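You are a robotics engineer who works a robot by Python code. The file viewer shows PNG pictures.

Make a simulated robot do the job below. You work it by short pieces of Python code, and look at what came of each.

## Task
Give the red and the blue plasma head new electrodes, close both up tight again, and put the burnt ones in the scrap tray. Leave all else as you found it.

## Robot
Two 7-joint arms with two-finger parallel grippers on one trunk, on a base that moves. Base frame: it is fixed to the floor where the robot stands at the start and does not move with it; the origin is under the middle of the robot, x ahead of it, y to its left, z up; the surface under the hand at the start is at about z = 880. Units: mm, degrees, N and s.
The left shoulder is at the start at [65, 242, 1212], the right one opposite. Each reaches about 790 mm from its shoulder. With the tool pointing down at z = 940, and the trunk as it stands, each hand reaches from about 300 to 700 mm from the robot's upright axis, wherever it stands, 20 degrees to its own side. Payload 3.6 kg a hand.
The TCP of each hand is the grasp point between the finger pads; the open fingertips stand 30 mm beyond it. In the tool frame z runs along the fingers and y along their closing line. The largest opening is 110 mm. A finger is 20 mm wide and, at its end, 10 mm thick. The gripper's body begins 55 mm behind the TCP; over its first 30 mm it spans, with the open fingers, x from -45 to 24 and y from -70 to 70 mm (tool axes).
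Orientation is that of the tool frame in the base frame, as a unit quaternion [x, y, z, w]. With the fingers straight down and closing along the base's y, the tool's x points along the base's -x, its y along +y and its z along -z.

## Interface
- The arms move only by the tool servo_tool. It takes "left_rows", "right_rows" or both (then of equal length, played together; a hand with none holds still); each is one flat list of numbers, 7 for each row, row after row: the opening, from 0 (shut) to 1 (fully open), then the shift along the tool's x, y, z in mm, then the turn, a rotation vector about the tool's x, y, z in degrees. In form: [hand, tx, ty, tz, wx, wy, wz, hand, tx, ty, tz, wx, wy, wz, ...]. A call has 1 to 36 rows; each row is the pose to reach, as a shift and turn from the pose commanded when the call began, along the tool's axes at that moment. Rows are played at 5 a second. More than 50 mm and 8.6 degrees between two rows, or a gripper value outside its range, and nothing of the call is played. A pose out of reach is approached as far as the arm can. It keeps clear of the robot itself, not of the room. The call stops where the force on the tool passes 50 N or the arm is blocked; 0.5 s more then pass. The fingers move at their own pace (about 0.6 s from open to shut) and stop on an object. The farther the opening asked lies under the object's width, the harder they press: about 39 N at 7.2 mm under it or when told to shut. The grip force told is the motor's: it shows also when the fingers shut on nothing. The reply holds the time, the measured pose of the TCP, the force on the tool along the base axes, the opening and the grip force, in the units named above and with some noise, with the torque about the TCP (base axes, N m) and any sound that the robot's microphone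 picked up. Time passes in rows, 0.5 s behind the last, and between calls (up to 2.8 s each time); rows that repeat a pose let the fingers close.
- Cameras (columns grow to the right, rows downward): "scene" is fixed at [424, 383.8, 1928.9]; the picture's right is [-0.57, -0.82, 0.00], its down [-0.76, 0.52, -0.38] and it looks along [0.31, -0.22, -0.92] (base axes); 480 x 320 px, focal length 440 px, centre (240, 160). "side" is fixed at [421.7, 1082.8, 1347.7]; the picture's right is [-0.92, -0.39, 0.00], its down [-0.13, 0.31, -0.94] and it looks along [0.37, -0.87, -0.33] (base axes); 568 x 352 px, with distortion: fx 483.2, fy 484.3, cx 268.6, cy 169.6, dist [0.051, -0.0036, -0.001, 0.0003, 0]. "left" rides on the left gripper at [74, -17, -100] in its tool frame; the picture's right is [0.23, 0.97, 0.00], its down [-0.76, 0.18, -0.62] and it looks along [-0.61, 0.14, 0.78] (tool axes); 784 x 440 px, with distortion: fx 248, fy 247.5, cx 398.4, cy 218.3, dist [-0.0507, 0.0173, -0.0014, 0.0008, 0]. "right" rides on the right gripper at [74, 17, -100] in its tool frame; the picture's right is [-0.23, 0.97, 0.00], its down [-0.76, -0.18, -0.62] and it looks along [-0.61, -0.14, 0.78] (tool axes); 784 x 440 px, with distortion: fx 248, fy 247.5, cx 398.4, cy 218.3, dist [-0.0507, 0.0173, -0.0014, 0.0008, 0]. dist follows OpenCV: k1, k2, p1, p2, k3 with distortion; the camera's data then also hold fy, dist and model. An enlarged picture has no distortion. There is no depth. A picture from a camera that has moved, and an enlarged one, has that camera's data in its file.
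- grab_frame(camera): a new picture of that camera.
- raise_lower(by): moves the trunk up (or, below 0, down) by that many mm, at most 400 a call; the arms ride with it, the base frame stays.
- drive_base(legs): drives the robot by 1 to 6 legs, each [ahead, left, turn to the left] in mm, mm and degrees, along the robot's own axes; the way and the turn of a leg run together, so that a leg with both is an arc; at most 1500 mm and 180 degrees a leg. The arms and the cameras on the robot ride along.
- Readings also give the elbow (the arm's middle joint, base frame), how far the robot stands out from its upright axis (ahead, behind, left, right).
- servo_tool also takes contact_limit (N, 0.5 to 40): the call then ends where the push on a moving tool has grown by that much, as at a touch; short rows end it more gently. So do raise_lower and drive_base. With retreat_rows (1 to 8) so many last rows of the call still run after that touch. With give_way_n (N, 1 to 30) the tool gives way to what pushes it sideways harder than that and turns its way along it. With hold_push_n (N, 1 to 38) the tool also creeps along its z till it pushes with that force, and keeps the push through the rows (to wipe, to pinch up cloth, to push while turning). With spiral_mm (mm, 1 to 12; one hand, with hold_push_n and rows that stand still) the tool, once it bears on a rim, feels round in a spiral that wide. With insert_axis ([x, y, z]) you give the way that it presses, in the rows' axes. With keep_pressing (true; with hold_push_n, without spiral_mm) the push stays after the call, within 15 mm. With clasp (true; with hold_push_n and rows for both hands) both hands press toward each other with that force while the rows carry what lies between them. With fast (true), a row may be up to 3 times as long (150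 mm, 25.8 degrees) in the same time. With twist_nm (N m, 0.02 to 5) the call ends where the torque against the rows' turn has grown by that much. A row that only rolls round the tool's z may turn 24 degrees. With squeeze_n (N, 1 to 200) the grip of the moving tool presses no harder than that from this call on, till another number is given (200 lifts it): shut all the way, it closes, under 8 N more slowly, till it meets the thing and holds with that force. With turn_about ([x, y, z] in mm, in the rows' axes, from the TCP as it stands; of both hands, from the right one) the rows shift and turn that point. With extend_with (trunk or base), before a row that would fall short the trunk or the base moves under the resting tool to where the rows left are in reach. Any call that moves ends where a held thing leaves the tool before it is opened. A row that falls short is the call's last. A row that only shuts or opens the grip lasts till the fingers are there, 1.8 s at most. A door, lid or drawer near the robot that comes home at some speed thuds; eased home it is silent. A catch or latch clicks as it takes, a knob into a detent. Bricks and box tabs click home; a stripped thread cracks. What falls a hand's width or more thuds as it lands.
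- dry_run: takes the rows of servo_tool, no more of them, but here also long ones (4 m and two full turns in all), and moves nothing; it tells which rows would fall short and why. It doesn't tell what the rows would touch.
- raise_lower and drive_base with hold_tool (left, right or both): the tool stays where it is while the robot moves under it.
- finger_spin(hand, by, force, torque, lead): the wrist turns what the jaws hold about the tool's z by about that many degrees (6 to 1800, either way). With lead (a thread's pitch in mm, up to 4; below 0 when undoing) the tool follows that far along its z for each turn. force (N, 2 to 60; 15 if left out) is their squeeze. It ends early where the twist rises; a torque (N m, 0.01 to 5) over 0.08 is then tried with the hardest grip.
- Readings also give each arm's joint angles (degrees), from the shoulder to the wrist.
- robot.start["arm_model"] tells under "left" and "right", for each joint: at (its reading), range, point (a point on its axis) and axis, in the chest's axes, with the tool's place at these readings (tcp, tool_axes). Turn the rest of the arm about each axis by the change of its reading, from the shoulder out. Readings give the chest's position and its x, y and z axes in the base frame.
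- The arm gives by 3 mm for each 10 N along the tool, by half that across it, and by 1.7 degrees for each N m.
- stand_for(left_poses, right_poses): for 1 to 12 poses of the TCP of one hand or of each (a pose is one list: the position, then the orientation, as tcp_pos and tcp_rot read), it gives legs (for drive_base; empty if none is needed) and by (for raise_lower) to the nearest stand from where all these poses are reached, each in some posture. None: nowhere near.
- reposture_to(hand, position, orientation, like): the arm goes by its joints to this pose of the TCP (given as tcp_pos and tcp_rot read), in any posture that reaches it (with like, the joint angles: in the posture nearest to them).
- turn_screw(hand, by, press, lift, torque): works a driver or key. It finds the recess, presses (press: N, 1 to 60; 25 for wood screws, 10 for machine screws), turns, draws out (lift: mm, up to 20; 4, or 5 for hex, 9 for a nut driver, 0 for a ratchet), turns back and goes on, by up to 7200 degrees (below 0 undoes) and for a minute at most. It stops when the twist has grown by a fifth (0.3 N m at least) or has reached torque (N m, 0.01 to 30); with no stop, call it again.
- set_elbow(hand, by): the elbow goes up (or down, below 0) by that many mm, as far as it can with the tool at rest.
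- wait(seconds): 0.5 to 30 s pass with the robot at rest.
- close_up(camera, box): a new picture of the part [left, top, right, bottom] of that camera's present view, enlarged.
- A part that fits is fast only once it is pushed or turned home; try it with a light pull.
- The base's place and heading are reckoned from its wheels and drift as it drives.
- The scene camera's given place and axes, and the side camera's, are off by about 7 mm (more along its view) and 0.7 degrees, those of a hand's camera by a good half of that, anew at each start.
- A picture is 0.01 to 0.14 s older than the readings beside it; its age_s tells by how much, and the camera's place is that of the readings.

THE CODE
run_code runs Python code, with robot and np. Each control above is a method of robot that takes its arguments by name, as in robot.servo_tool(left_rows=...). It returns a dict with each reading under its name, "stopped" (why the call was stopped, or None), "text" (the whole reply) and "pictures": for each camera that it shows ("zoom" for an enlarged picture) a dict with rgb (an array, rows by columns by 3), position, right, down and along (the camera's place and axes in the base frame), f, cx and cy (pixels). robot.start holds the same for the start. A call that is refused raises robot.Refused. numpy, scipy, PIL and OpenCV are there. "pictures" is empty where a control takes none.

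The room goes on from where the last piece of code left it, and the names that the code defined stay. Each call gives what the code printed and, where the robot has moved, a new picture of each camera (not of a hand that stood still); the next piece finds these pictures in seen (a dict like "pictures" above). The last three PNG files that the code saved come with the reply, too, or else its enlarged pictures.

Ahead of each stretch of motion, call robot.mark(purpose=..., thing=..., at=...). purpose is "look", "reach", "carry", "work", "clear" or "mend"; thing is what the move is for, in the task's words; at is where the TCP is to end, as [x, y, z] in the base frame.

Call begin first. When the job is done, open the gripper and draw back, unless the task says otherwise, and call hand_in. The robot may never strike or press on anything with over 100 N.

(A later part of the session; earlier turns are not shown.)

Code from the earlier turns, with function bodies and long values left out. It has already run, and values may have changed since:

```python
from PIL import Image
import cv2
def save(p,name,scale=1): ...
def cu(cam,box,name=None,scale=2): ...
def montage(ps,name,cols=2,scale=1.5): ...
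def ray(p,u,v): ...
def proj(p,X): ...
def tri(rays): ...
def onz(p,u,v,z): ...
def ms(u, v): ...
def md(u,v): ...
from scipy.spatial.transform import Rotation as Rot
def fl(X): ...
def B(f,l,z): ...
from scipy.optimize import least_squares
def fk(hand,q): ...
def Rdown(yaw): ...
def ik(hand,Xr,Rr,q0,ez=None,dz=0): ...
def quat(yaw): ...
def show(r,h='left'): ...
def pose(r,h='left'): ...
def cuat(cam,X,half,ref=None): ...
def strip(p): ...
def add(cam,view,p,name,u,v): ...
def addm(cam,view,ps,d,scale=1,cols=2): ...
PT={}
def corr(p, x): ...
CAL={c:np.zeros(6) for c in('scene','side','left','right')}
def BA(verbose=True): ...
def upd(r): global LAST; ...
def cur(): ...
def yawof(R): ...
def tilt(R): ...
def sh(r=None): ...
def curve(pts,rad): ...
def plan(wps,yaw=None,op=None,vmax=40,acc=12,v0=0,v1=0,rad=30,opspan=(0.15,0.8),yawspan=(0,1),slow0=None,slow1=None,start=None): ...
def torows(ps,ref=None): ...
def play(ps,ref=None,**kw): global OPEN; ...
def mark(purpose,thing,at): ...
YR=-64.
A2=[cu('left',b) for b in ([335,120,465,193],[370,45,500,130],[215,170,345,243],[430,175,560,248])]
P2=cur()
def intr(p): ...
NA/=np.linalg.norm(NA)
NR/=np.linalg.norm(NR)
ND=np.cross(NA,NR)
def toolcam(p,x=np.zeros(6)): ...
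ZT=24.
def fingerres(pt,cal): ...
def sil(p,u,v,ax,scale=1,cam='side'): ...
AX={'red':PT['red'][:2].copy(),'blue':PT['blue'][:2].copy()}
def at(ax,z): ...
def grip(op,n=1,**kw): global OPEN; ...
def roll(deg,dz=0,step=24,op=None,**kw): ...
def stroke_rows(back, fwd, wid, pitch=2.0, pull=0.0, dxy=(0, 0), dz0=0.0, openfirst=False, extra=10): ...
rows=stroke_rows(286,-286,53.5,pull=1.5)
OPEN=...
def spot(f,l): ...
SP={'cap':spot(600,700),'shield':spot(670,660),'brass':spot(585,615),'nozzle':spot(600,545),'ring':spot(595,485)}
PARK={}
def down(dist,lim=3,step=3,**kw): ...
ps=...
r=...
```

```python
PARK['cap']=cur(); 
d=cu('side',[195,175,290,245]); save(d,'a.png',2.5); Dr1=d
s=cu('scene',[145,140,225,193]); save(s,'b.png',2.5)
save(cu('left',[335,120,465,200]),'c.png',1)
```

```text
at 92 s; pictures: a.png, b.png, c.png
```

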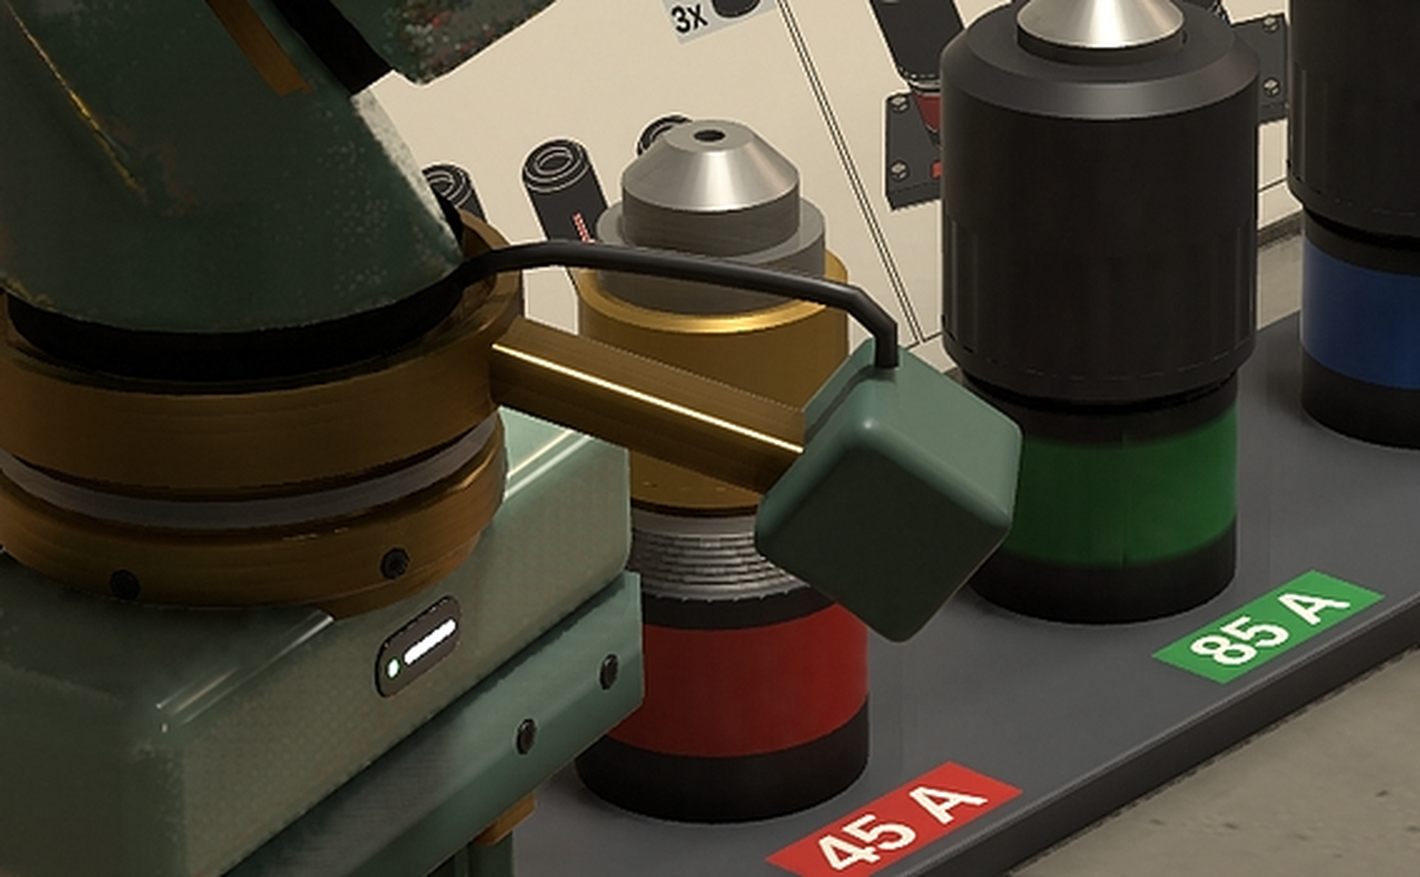

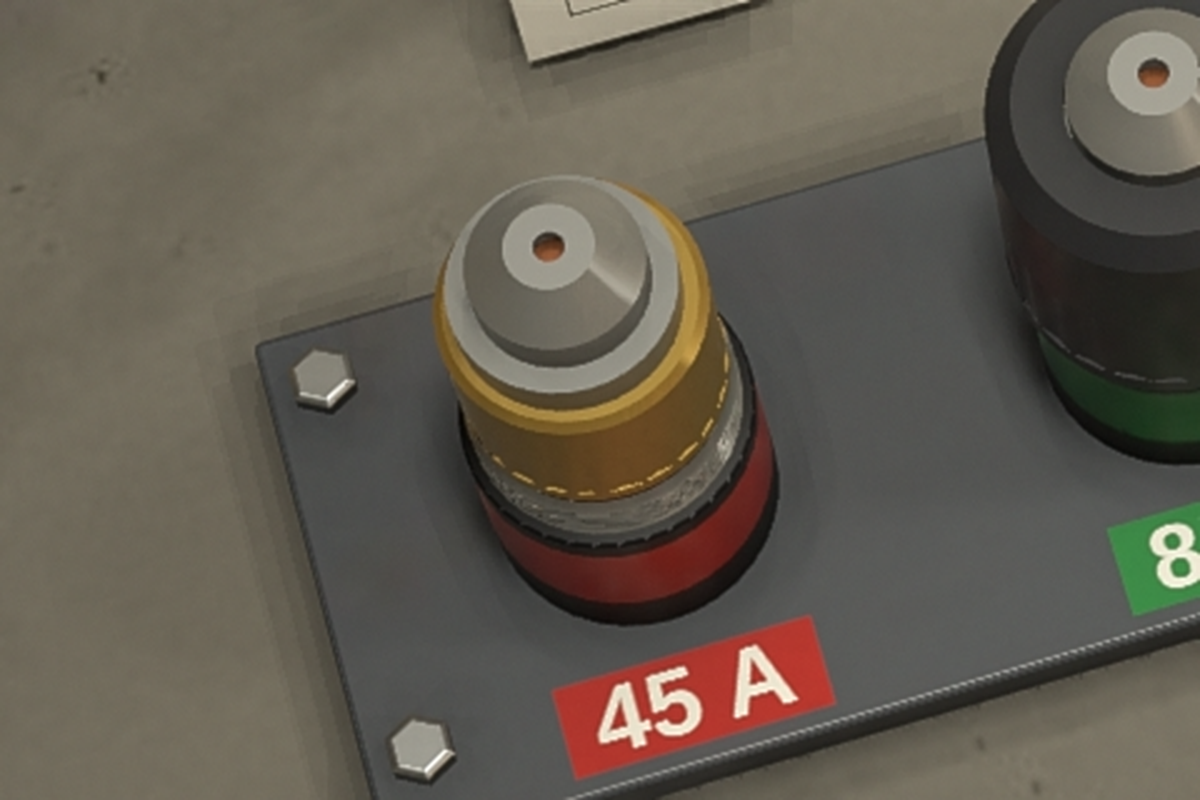

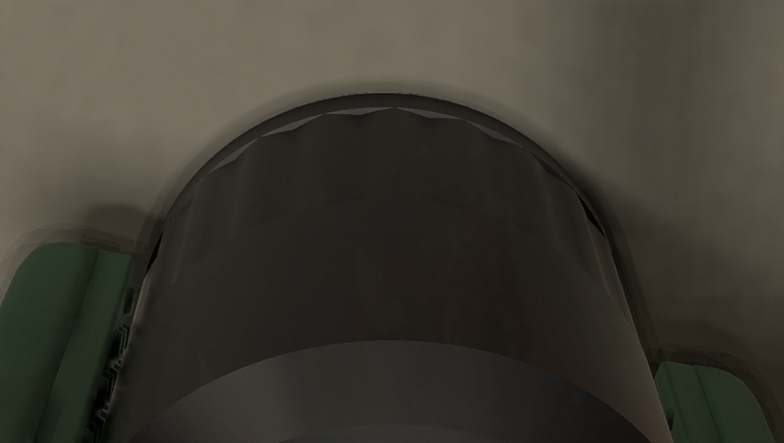

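```python
def circ(p,ax,r,z,cam='side',n=72):
    c=corr(strip(p),CAL[cam]); return np.array([proj(c,[ax[0]+r*np.cos(a),ax[1]+r*np.sin(a),z]) for a in np.linspace(0,2*np.pi,n)])
def front(p,u,v,ax,r,scale=1,cam='side'):
    c=corr(strip(p),CAL[cam]); o,d=ray(c,(u+.5)/scale-.5,(v+.5)/scale-.5)
    n=np.array([ax[0]-o[0],ax[1]-o[1],0]); n/=np.linalg.norm(n); t=((np.array([ax[0],ax[1],0])-r*n-o)@n)/(d@n); return round(float((o+t*d)[2]),1)
a=AX['red']
for uv in [(622,180),(799,178),(596,228),(825,222),(579,285),(848,277)]: print(uv,sil(Dr1,*uv,a,2.5))
print('shield cone base',front(Dr1,711,211,a,14,2.5),'flange top',front(Dr1,711,268,a,18,2.5),'flange bottom',front(Dr1,711,310,a,18,2.5),'brass cyl top',front(Dr1,713,333,a,21.3,2.5),'brass bottom',front(Dr1,715,515,a,21.3,2.5),'thread top',front(Dr1,715,535,a,22,2.5),'thread bottom',front(Dr1,718,600,a,22.5,2.5))
```

```text
(622, 180) [-13.8 996.1]
(799, 178) [ 14.1 995.7]
(596, 228) [-18.1 988. ]
(825, 222) [ 18.1 988.1]
(579, 285) [-21.1 978.4]
(848, 277) [ 21.6 978.6]
shield cone base 996.1 flange top 988.2 flange bottom 981.1 brass cyl top 978.6 brass bottom 947.6 thread top 944.5 thread bottom 933.4
at 92 s; pictures: none, as the robot has not moved
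```

```python
def camoff():
    g=robot.grab_frame(camera='left')['pictures']['left']; p,R=cur()
    M=np.array([g['right'],g['down'],g['along']]).T; N=np.array([NR,ND,NA]).T
    print('camoff',R.T@(g['position']-p),'rot',np.round(np.degrees(Rot.from_matrix(R.T@M@N.T).as_rotvec()),2).tolist())
camoff()
def release_then(op,wps,purpose,thing,**kw):
    global OPEN
    p,R=cur(); first=[(op,p,R)]; OPEN=op
    return first+plan(wps,**kw)
p0=cur()[0]
mark('reach','shield of the red plasma head',at(AX['red'],1013))
ps=release_then(70,[at(p0,1000),at(AX['red'],1075),at(AX['red'],1033)],'reach','',yaw=YR,op=42,acc=10,rad=30,yawspan=(0.2,0.85),opspan=(0.3,0.8))
r=play(ps)
camoff()
```

```text
camoff [ 74.5 -19.3 -99.7] rot [-0.01, 0.17, -0.05]
Traceback (most recent call last):
  File "code32", line 13, in <module>
    ps=release_then(70,[at(p0,1000),at(AX['red'],1075),at(AX['red'],1033)],'reach','',yaw=YR,op=42,acc=10,rad=30,yawspan=(0.2,0.85),opspan=(0.3,0.8))
TypeError: release_then() got multiple values for argument 'op'
at 92 s; pictures: none, as the robot has not moved
```

```python
def release_then(op0,wps,**kw):
    global OPEN
    p,R=cur(); first=[(op0,p,R)]; OPEN=op0
    return first+plan(wps,**kw)
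ps=release_then(70,[at(p0,1000),at(AX['red'],1075),at(AX['red'],1033)],yaw=YR,op=42,acc=10,rad=30,yawspan=(0.2,0.85),opspan=(0.3,0.8))
r=play(ps)
camoff()
```

```text
t 95.8 | stop: None | pos [ 817.   287.4 1032.1] yaw -64.3 tilt [0.02, 0.25] F [-0.4, 0.3, -0.7] T [0.03, -0.01, 0.01] open 42.4 grip 0.1 q [58.1, 96.9, -51.7, 108.7, 127.7, -106.7, 32.3]
    ["left joints allow a turn about the tool's z of: [200.0, -140.0]"]
    rows 16 err [-1.6, -0.3, -0.9]
camoff [ 74.4 -18.2 -99.4] rot [0.05, -0.09, 0.14]
at 96 s; pictures: scene, left, side
```

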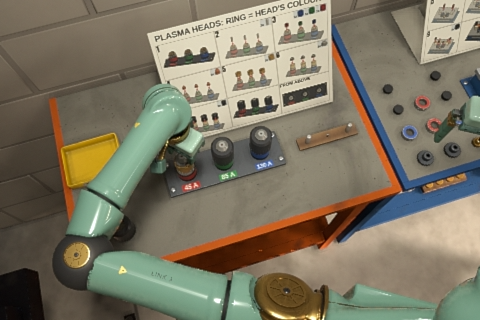

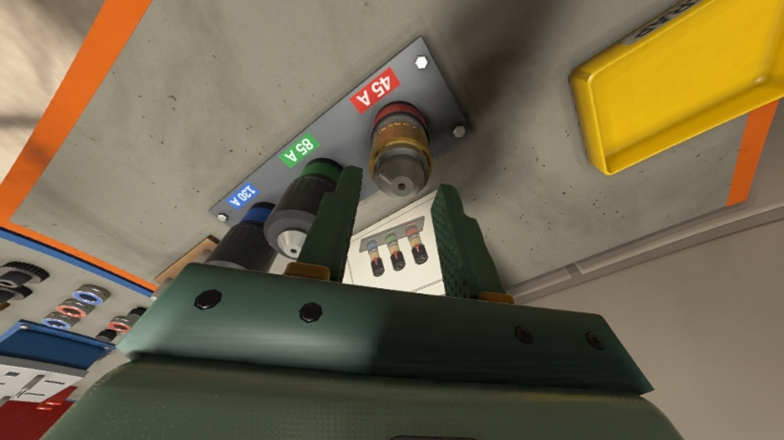

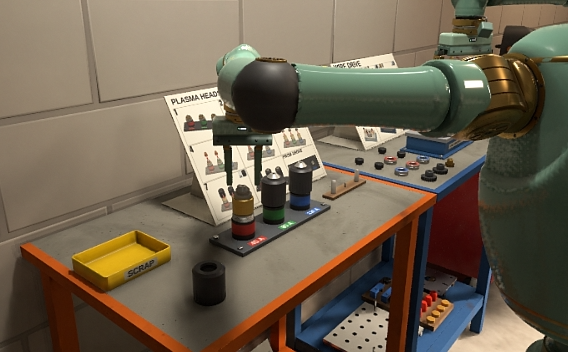

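```python
c=corr(strip(A2[0]),CAL['left']); p,R=P2
TC=dict(position=R.T@(c['position']-p),right=R.T@c['right'],down=R.T@c['down'],along=R.T@c['along'])
g0=strip(A2[0]); M0=np.array([g0['right'],g0['down'],g0['along']]).T
G2T_R=M0.T@R; G2T_p=M0.T@(p-g0['position'])
def campose(pic=None):
    g=pic or robot.grab_frame(camera='left')['pictures']['left']; M=np.array([g['right'],g['down'],g['along']]).T
    return g['position']+M@G2T_p, M@G2T_R
def tcam(pic): return dict(**TC,**intr(pic))
def handxy(pic,u,v,zt,scale=1): return onz(tcam(pic),(u+.5)/scale-.5,(v+.5)/scale-.5,zt)
print('reading',cur()[0],'by camera data',campose()[0])
H1=cu('left',[335,150,465,223]); save(H1,'a.png',1.5)
D3=cu('side',[195,160,290,219]); save(D3,'b.png',2.5)
def overlay(pic,name,ptsW=None,scale=2,cam='left',polys=()):
    im=cv2.resize(pic['rgb'].astype(np.uint8),None,fx=scale,fy=scale,interpolation=cv2.INTER_CUBIC)
    for pl,col in polys:
        for q in pl: cv2.circle(im,tuple(int(round(x)) for x in ((np.array(q)+.5)*scale-.5)),1,col,-1)
    Image.fromarray(im).save(name)
```

```text
reading [ 817.   287.4 1032.1] by camera data [ 815.6  288.3 1031.9]
at 96 s; pictures: a.png, b.png
```

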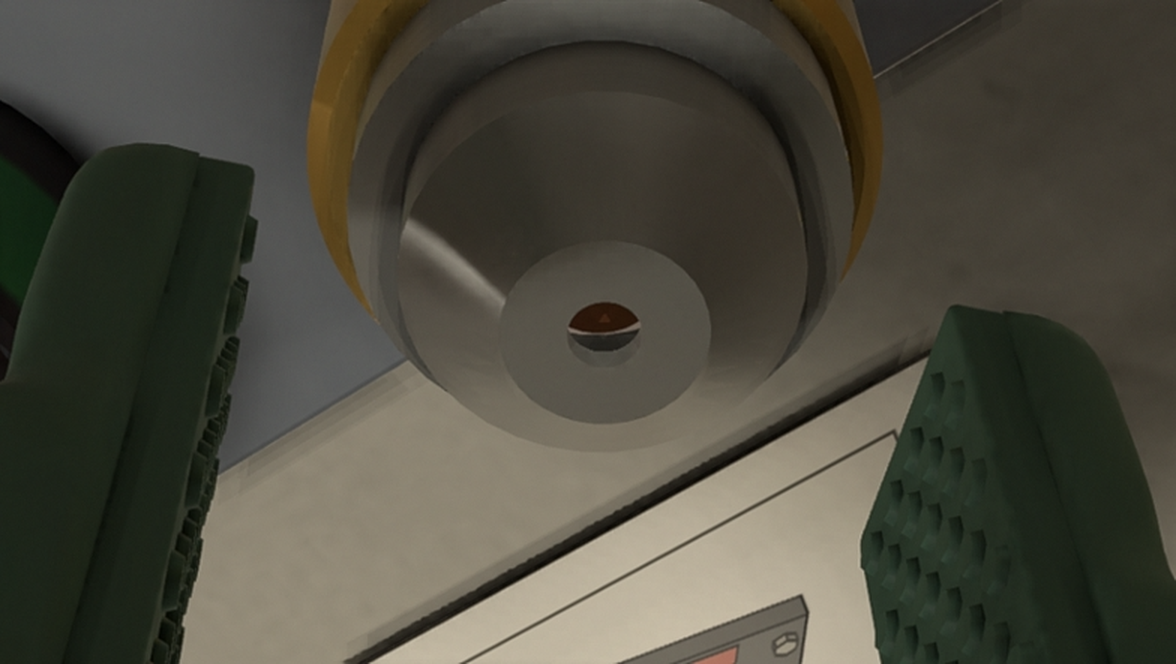

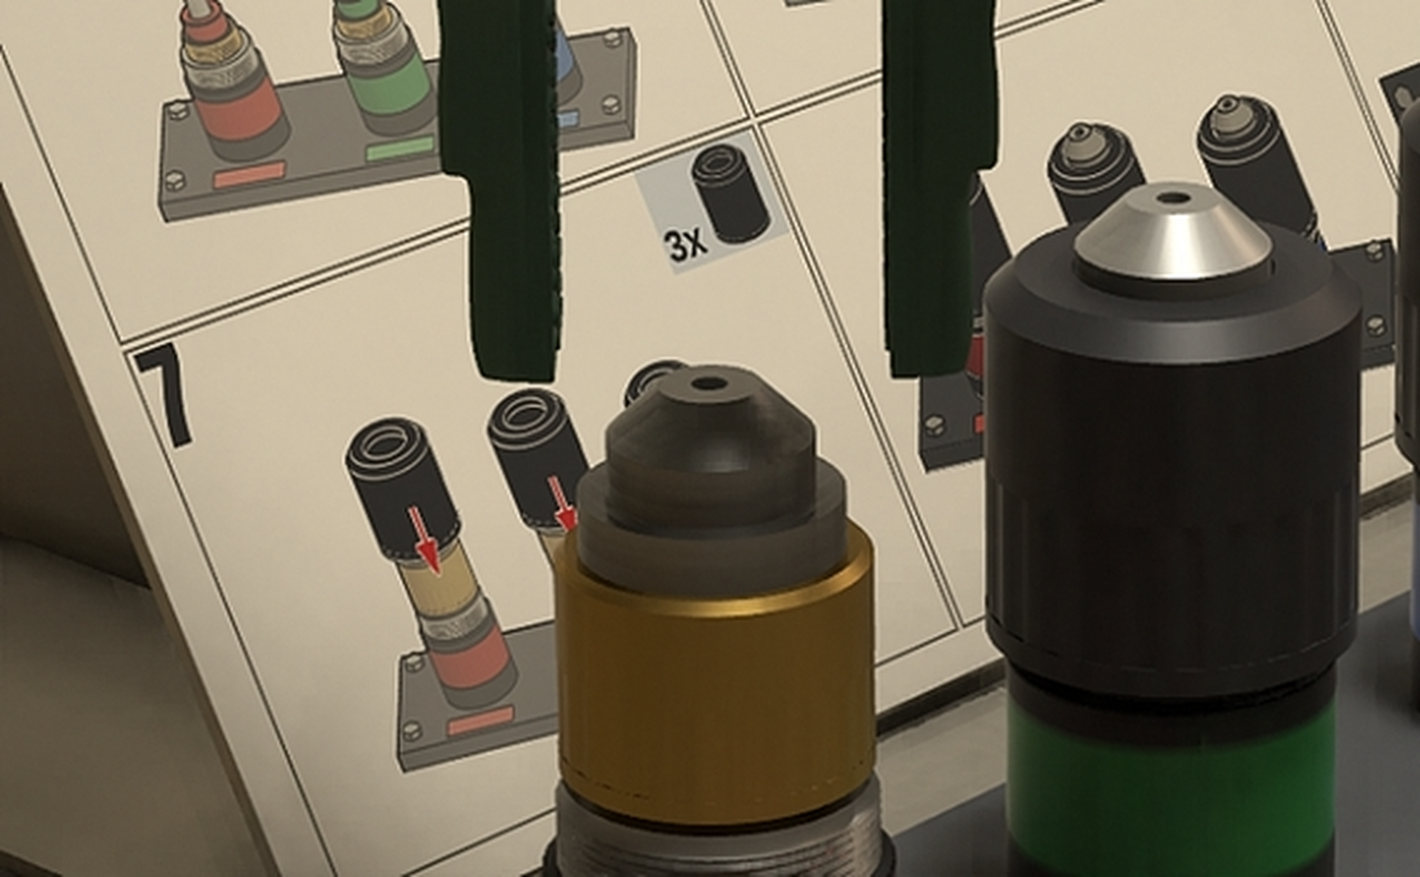

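```python
def solve_tool(hpic,huv,hs,Xw,dpic,tipL,tipR,ds,op,R=None):
    p0,R0=cur(); R=R0 if R is None else R; cs=corr(strip(dpic),CAL['side']); ch=tcam(hpic)
    def res(p):
        e=list((proj(ch,R.T@(Xw-p))-((np.array(huv)+.5)/hs-.5))/1.5)
        for y,uv in ((op/2+1,tipL),(-op/2-1,tipR)):
            e+=list((proj(cs,p+R@np.array([9.6,y,ZT]))-((np.array(uv)+.5)/ds-.5))/.7)
        return e
    s=least_squares(res,p0); return s.x,np.round(s.fun,1)
print(solve_tool(H1,(605,333),1.5,PT['red'],D3,(553,381),(893,378),2.5,42.4))
print(handxy(H1,605,333,1032-1003.4,1.5))
```

```text
(array([ 817.1,  286.3, 1031.3]), array([ 0.2,  0.1,  0.4,  0.6, -0.7, -0.7]))
[ 0.2  1.9 28.6]
at 96 s; pictures: none, as the robot has not moved
```

```python
def goto_grip(ptrue,target,op=None,sq=20,yaw=None,vmax=15,acc=6):
    R=cur()[1]; ref=(np.array(ptrue,float),R)
    ps=plan([target],yaw=yaw,op=op,vmax=vmax,acc=acc,start=ref,opspan=(0,1))
    # lateral correction is finished early
    for i,(o,p,Rr) in enumerate(ps):
        w=min(1,(i+1)/max(1,len(ps)-1.5)); p[:2]=ref[0][:2]+(target[:2]-ref[0][:2])*w
    ps+=[ps[-1],(0,ps[-1][1],ps[-1][2])]
    return play(ps,ref=ref,squeeze_n=sq)
g=at(AX['red'],1013.5)
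r=goto_grip([817.1,286.3,1031.3],g,op=38)
H=cu('left',[335,170,465,243]); Dd=cu('side',[195,160,290,219]); montage([H,Dd],'a.png',scale=1)
```

```text
t 98.0 | stop: None | pos [ 817.9  288.3 1013.9] yaw -64.3 tilt [0.23, -0.28] F [1.5, -0.1, 1.7] T [0.03, 0.01, -0.03] open 26.7 grip 19.6 q [56.9, 97.2, -54.0, 108.6, 124.5, -101.4, 29.5]
    ["left joints allow a turn about the tool's z of: [200.0, -140.0]"]
    rows 6 err [-0.7, 0.6, 0.4]
at 98 s; pictures: scene, left, side, a.png
```

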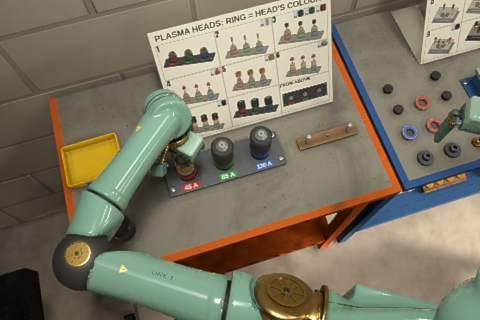

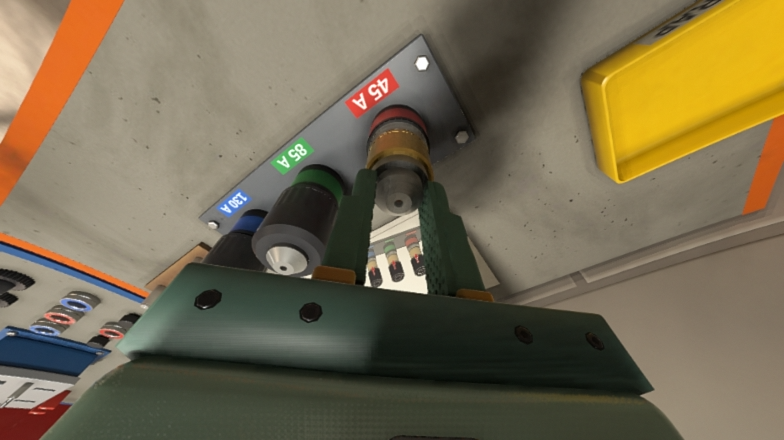

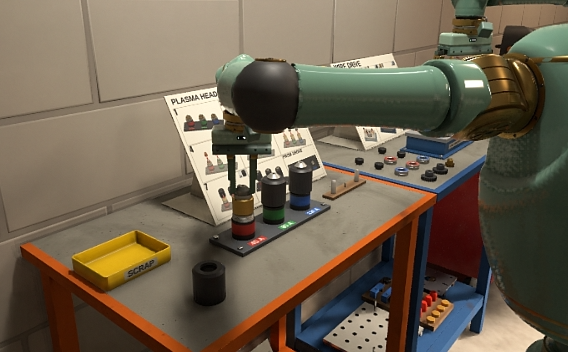

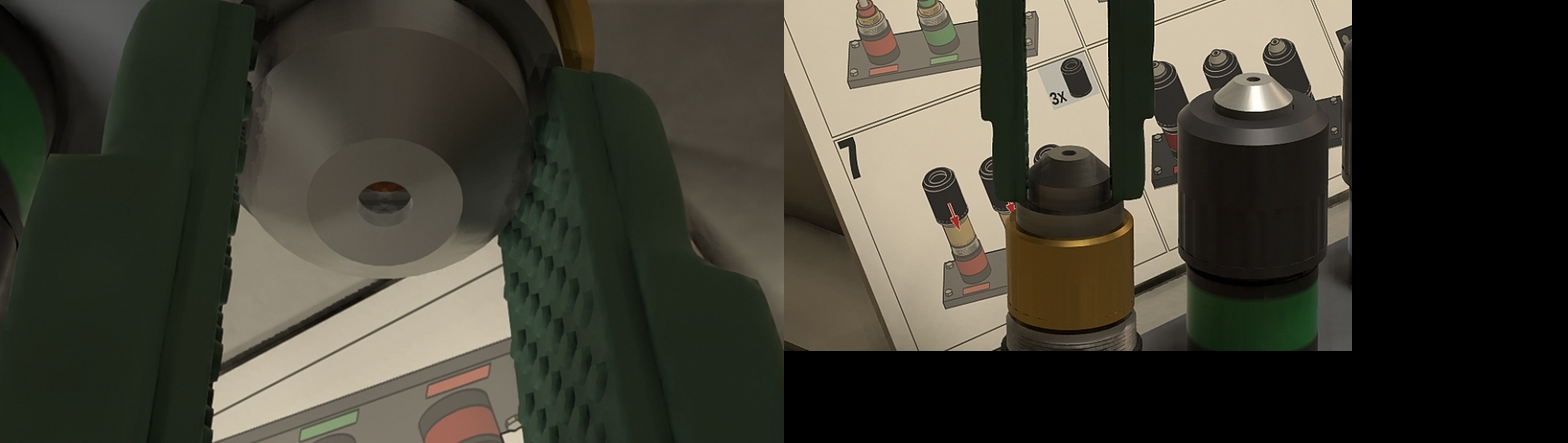

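```python
INH={'shield':handxy(H,385,201,1013.9-1003.4)}; print(INH); SEAT={'shield':1013.9}
SP['shield']=spot(685,690)
mark('carry','shield of the red plasma head',at(SP['shield'],918))
p0=cur()[0]
ps=plan([at(p0,1065),at(SP['shield'],1010),at(SP['shield'],926)],yaw=YR,vmax=40,acc=10,rad=22,slow0=(8,6))
r=play(ps)
if r['stopped'] is None: r=down(13,lim=2.5)
H=cu('left',[335,170,465,243]); Dd=cu('side',[195,175,290,245]); Dr2=Dd; save(H,'a.png',1); save(Dd,'b.png',2)
```

```text
{'shield': array([ 0.4, -0.1, 10.5])}
t 101.1 | stop: None | pos [859.9 455.5 927.3] yaw -63.6 tilt [0.16, 0.04] F [0.1, -0.3, 0.1] T [-0.01, 0.05, 0.0] open 26.7 grip 18.9 q [65.7, 106.7, -86.2, 90.1, 120.4, -74.6, -11.9]
    ["left joints allow a turn about the tool's z of: [160.0, -190.0]"]
    rows 13 err [0.7, 0.42, 1.3]
t 102.5 | stop: stopped in row 5 (left hand): the force on the tool changed by as much as was asked; the commanded pose now lies on the row's line, as far along as the tool got | pos [858.2 455.7 920.3] yaw -63.6 tilt [0.16, 0.04] F [0.2, 0.1, 0.6] T [-0.01, -0.03, -0.04] open 26.7 grip 20.0 q [65.2, 106.3, -87.1, 89.9, 119.9, -73.0, -12.4]
    ["left joints allow a turn about the tool's z of: [160.0, -190.0]", "stopped in row 5 (left hand): the force on the tool changed by as much as was asked; the commanded pose now lies on the row's line, as far along as the tool got"]
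at 103 s; pictures: scene, left, side, a.png, b.png
```

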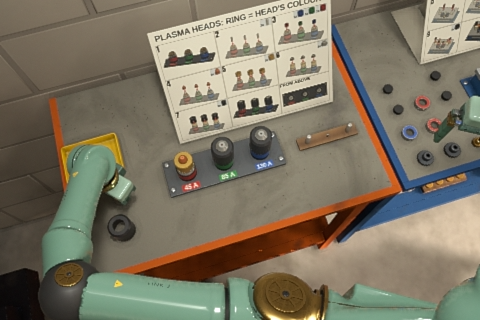

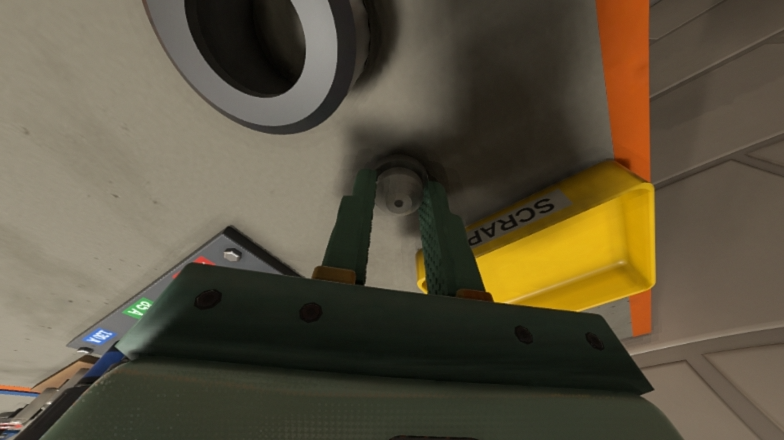

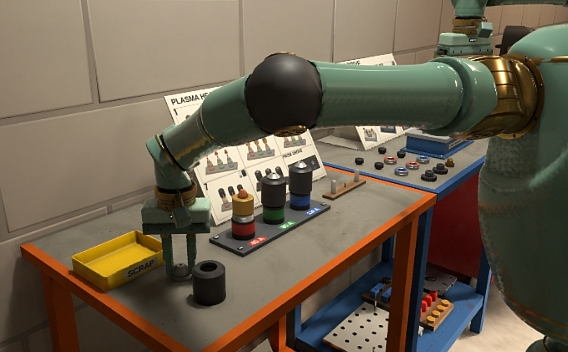

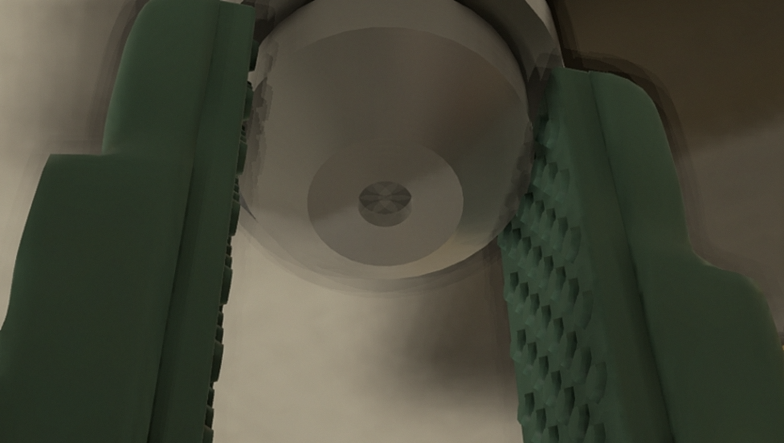

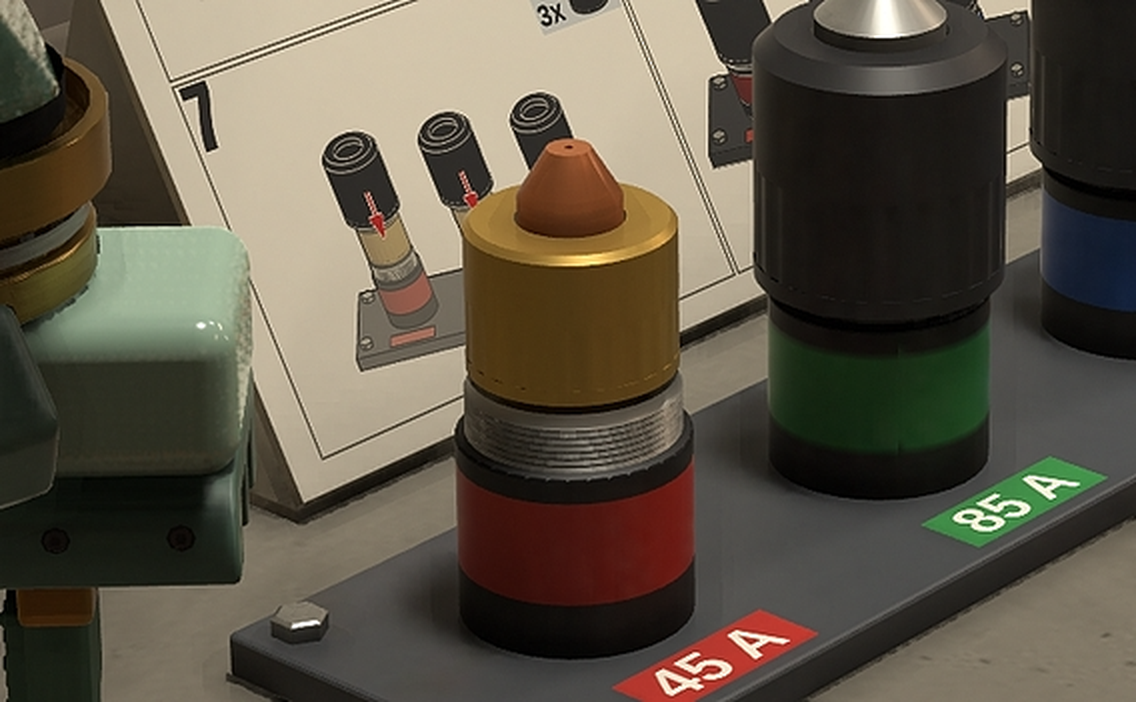

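```python
Dd=cu('side',[135,240,230,299]); save(Dd,'a.png',2.5)
r=upd(robot.wait(seconds=0.5)); sh(); print(r['left_mean force'])
a=AX['red']
for uv in [(570,146),(515,212),(626,210),(550,146),(589,146),(463,226),(678,222)]: print(uv,sil(Dr2,*uv,a,2))
```

```text
t 103.0 | stop: None | pos [858.3 455.6 920.3] yaw -63.6 tilt [0.16, 0.04] F [0.1, -0.2, 0.2] T [0.0, 0.01, 0.0] open 26.7 grip 19.5 q [65.2, 106.2, -87.1, 89.9, 119.9, -73.0, -12.4]
[-0.07, -0.49, -0.56]
(570, 146) [  0.4 995.3]
(515, 212) [-10.7 981.5]
(626, 210) [ 11.3 981.4]
(550, 146) [ -3.5 995.4]
(589, 146) [  4.2 995.2]
(463, 226) [-21.1 978.8]
(678, 222) [ 21.5 978.5]
at 103 s; pictures: scene, side, a.png
```

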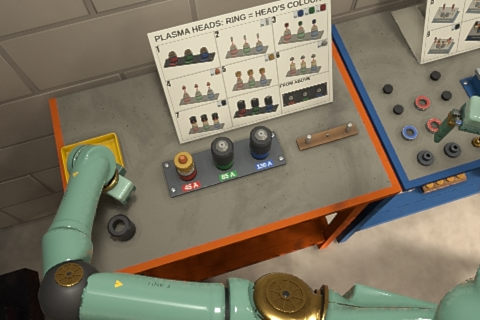

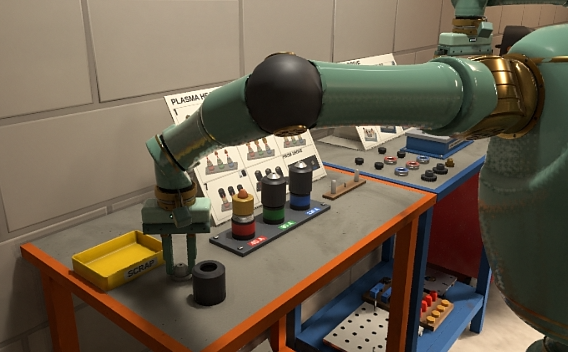

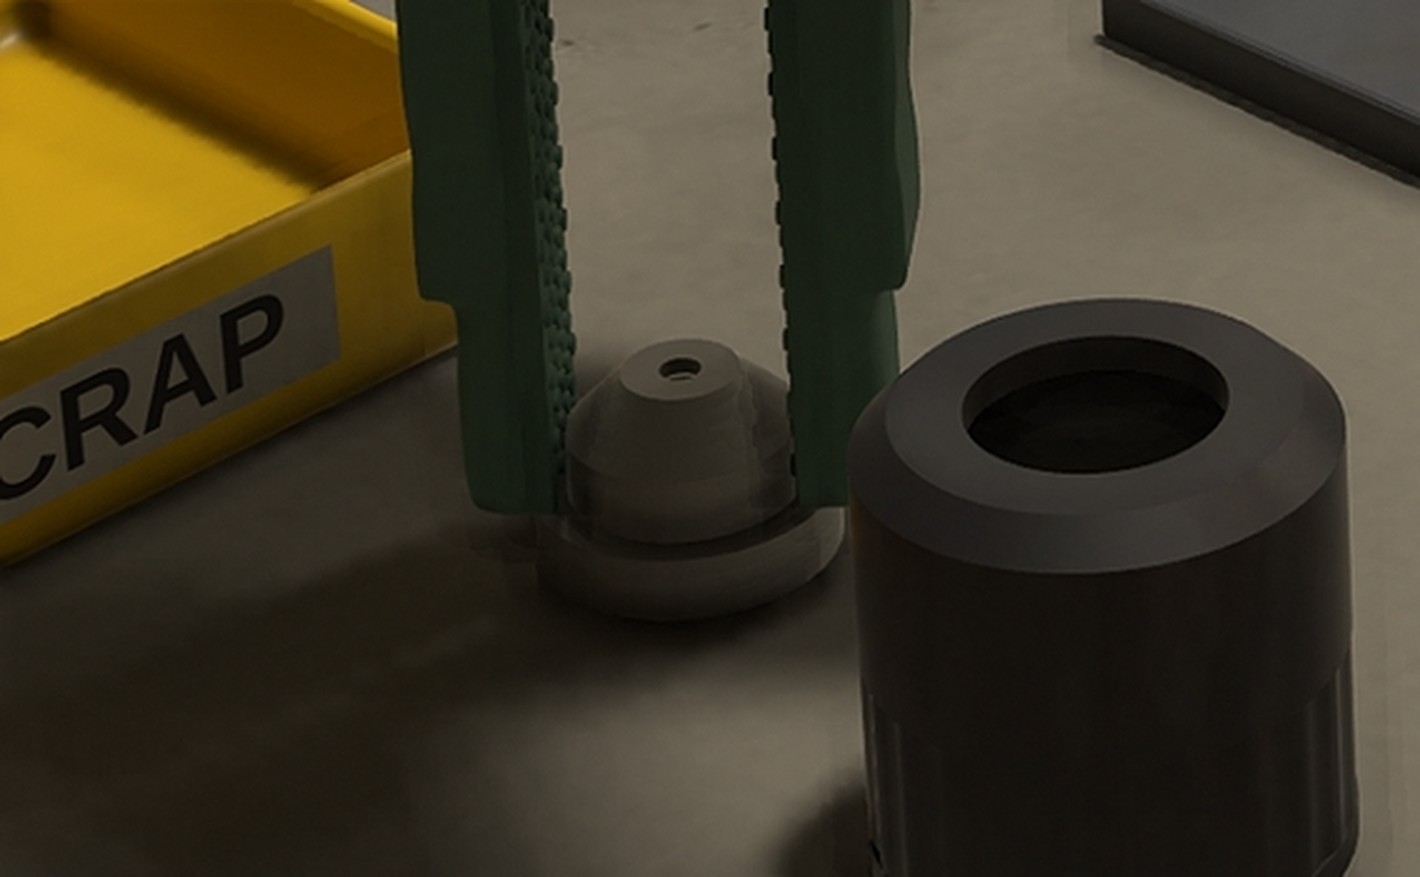

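```python
def nudge(dz,n=1,hold=0,dx=0,dy=0,**kw):
    rows=[]
    for i in range(1,n+1): rows+=[OPEN/110,dx*i/n,dy*i/n,dz*i/n,0,0,0]
    rows+=rows[-7:]*hold
    r=upd(robot.servo_tool(left_rows=[float(x) for x in rows],**kw)); sh()
    if 'left_mean force' in r: print('    meanF tool',np.round(cur()[1].T@np.array(r['left_mean force']),2).tolist())
    return r
r=nudge(3.5,2)
```

```text
t 103.6 | stop: None | pos [858.4 455.1 919.8] yaw -63.6 tilt [0.16, 0.04] F [-1.1, -0.1, 6.0] T [-0.01, 0.0, 0.04] open 26.7 grip 19.0 q [65.2, 106.0, -87.1, 89.6, 119.9, -72.9, -12.4]
    ["left joints allow a turn about the tool's z of: [160.0, -190.0]"]
at 104 s; pictures: scene, side
```

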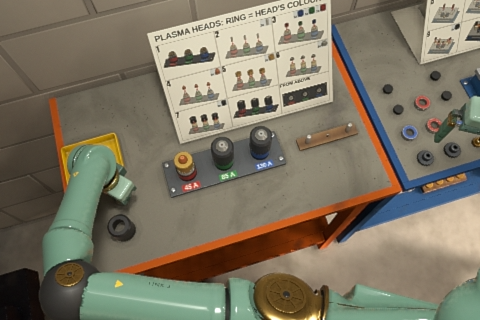

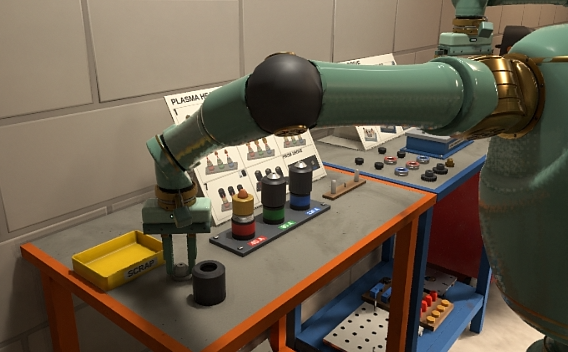

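```python
PARK['shield']=cur()
def leave(op0,wps,ease=0.,**kw):
    """ease: mm by which the commanded pose lies below the measured one"""
    global OPEN
    p,R=cur(); ref=(p-np.array([0,0,ease]),R); first=[]
    if ease>1: first.append((OPEN,p-np.array([0,0,0.4]),R))
    first.append((op0,p-np.array([0,0,0.4 if ease>1 else ease]),R)); OPEN=op0
    return play(first+plan(wps,**kw),ref=ref)
p0=cur()[0]; g=at(AX['red'],979)
mark('reach','brass cap of the red plasma head',g)
r=leave(42,[at(p0,1010),at(AX['red'],1062),g],ease=3,yaw=-150,op=58,acc=10,rad=30,yawspan=(0.15,0.95),opspan=(0.2,0.6),slow1=(15,10))
```

```text
t 107.9 | stop: None | pos [818.5 287.2 976.9] yaw -150.5 tilt [-0.11, -0.03] F [0.2, 0.5, 1.3] T [0.0, 0.03, 0.01] open 58.3 grip 0.0 q [64.5, 95.1, -67.2, 107.3, 118.7, -95.6, -59.2]
    ["left joints allow a turn about the tool's z of: [110.0, -230.0]"]
    rows 19 err [-0.1, -0.5, -2.1]
at 108 s; pictures: scene, left, side
```

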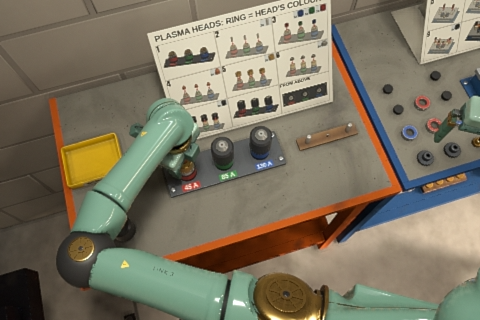

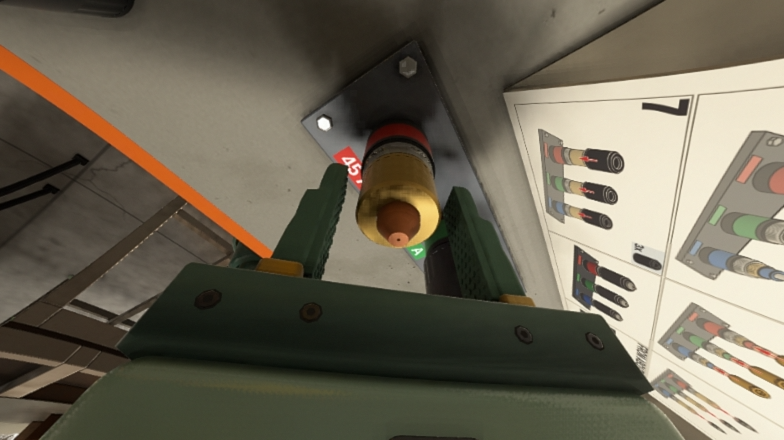

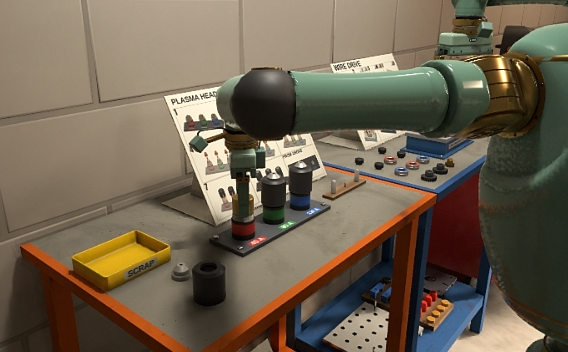

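```python
H=cu('left',[335,195,465,268]); Dd=cu('side',[195,175,290,245]); montage([H,Dd],'a.png',scale=1)
REF_red_brass=Dr2
```

```text
at 108 s; pictures: a.png
```

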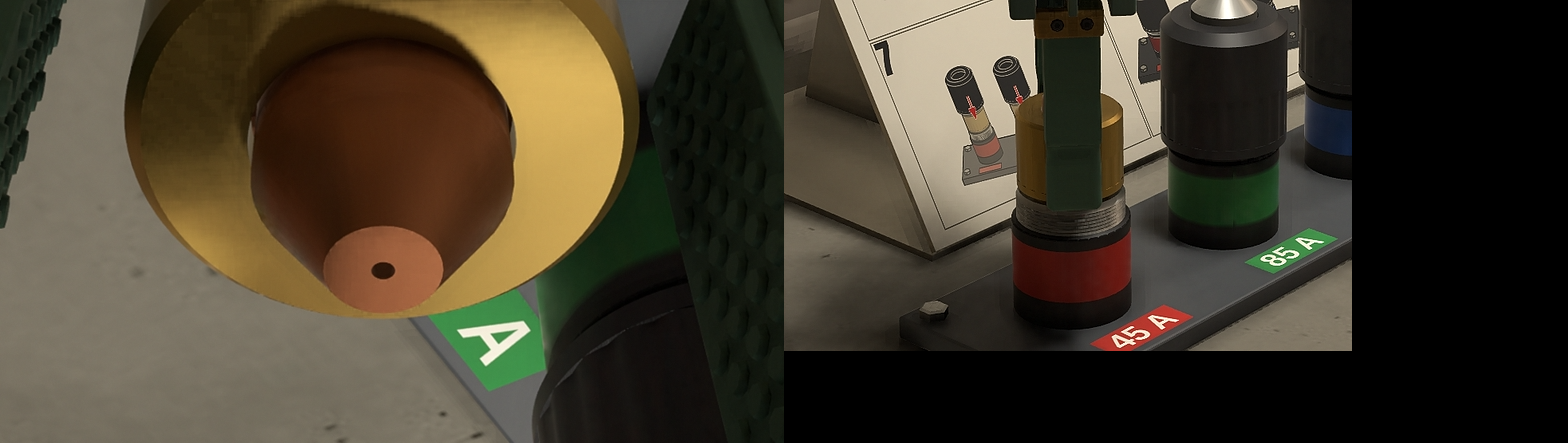

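```python
o=handxy(H,383,270,976.9-995.3); print(o)
assert np.hypot(*o[:2])<2
mark('work','brass cap of the red plasma head',cur()[0])
rows=[0,o[0],o[1],0,0,0,0]*2+[0,o[0],o[1],0,0,0,-3.5]
r=upd(robot.servo_tool(left_rows=[float(x) for x in rows],squeeze_n=200)); OPEN=0; sh()
```

```text
[  0.6  -0.6 -18.4]
t 109.1 | stop: None | pos [818.1 287.7 977.4] yaw -147.5 tilt [-0.14, 0.08] F [-2.0, -1.7, 0.6] T [0.0, -0.01, -0.29] open 42.1 grip 38.5 q [64.2, 95.3, -66.9, 107.5, 118.8, -95.5, -56.3]
    ["left joints allow a turn about the tool's z of: [110.0, -230.0]"]
at 109 s; pictures: scene, left, side
```

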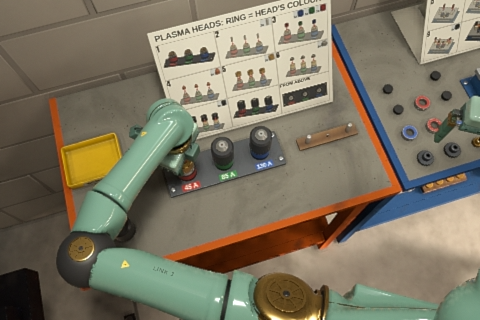

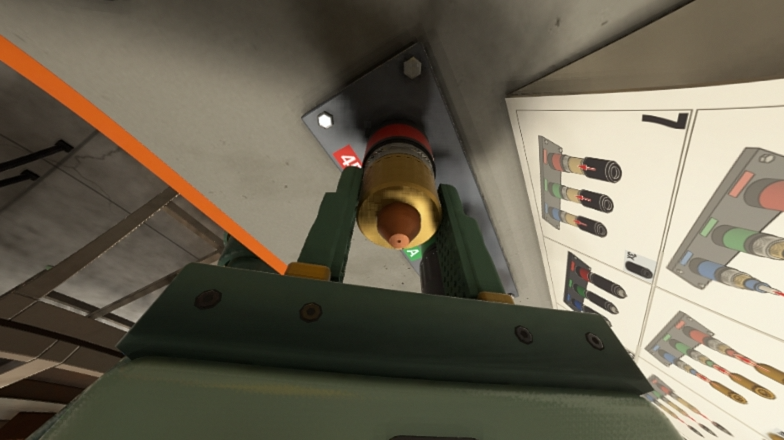

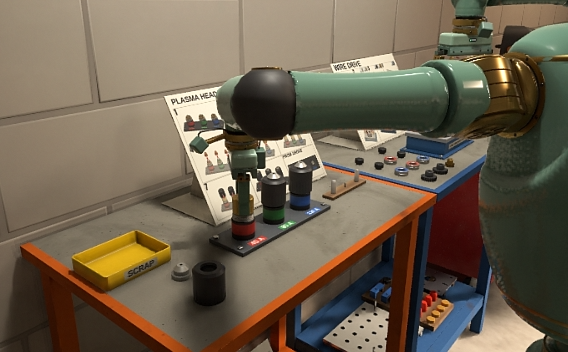

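```python
r=roll(-213,dz=-1.1,step=23.9,squeeze_n=25)
rows=stroke_rows(310,-310,42.5,pitch=2,pull=1.2,openfirst=True)
r=upd(robot.servo_tool(left_rows=rows)); OPEN=0; sh()
Dd=cu('side',[195,175,290,245]); save(Dd,'a.png',1.5)
```

```text
t 111.4 | stop: None | pos [817.9 288.2 978. ] yaw 66.2 tilt [-0.16, -0.38] F [-2.0, -4.3, -0.6] T [0.0, -0.02, -0.03] open 42.1 grip 24.1 q [59.4, 95.8, -62.3, 107.8, 119.0, -94.6, 157.1]
    ["left joints allow a turn about the tool's z of: [330.0, -10.0]"]
t 119.5 | stop: None | pos [818.5 287.3 980.1] yaw 66.2 tilt [-0.1, -0.06] F [-1.9, -0.6, -2.8] T [-0.03, -0.01, 0.0] open 42.3 grip 23.4 q [57.1, 95.9, -59.7, 107.7, 119.5, -95.2, 157.4]
    ["left joints allow a turn about the tool's z of: [330.0, -10.0]"]
at 120 s; pictures: scene, left, side, a.png
```

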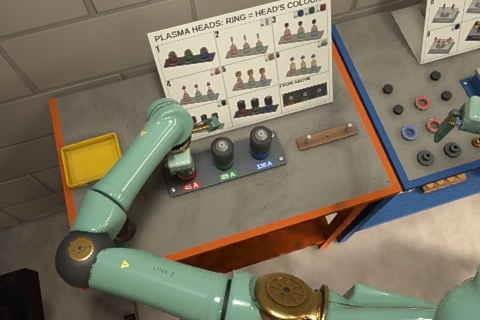

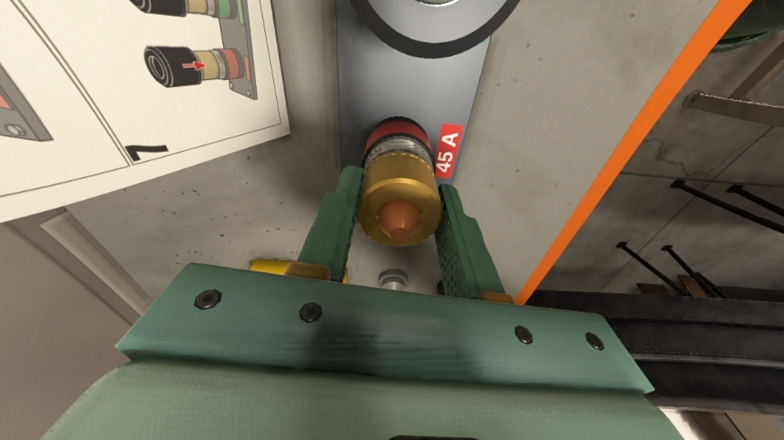

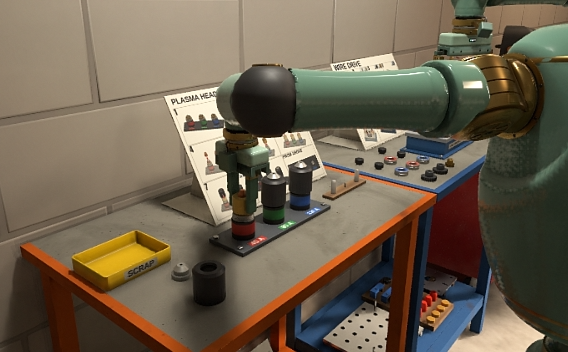

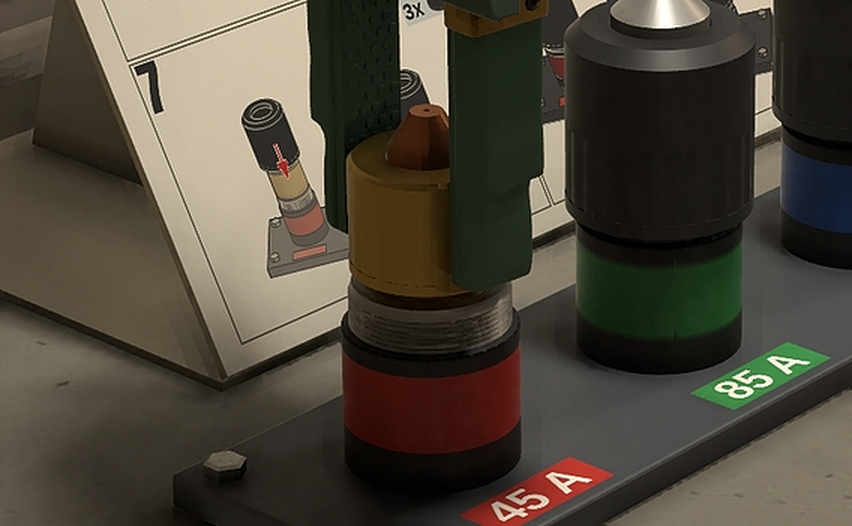

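```python
def undo(wid,lastpull,maxn=2,ang=310,pull=1.8):
    global OPEN
    for k in range(maxn):
        z0=cur()[0][2]
        rows=stroke_rows(ang,-ang,wid,pitch=2,pull=pull,dz0=lastpull,openfirst=True)
        r=upd(robot.servo_tool(left_rows=rows)); OPEN=0; sh(); lastpull=pull
        dz=cur()[0][2]-z0; print('    rise',round(dz,1))
        if r['stopped'] or r['left_contact_force'][2]>-2.3: return True
    return False
print(undo(42.5,1.2,2))
Dd=cu('side',[195,175,290,245]); save(Dd,'a.png',1.5)
```

```text
t 126.4 | stop: None | pos [818.4 286.4 983.3] yaw 66.2 tilt [-0.1, -0.06] F [-3.1, -2.9, -4.3] T [-0.05, -0.09, -0.06] open 42.6 grip 22.4 q [55.2, 96.2, -57.6, 107.9, 119.8, -95.3, 157.5]
    ["left joints allow a turn about the tool's z of: [330.0, -10.0]"]
    rise 3.2
t 134.2 | stop: None | pos [818.4 287.8 986.4] yaw 66.2 tilt [-0.16, 0.03] F [-0.2, 0.7, -1.8] T [0.01, -0.03, -0.01] open 42.3 grip 22.8 q [54.2, 96.4, -55.9, 107.9, 120.7, -96.2, 157.7]
    ["left joints allow a turn about the tool's z of: [330.0, -10.0]"]
    rise 3.1
True
at 134 s; pictures: scene, left, side, a.png
```

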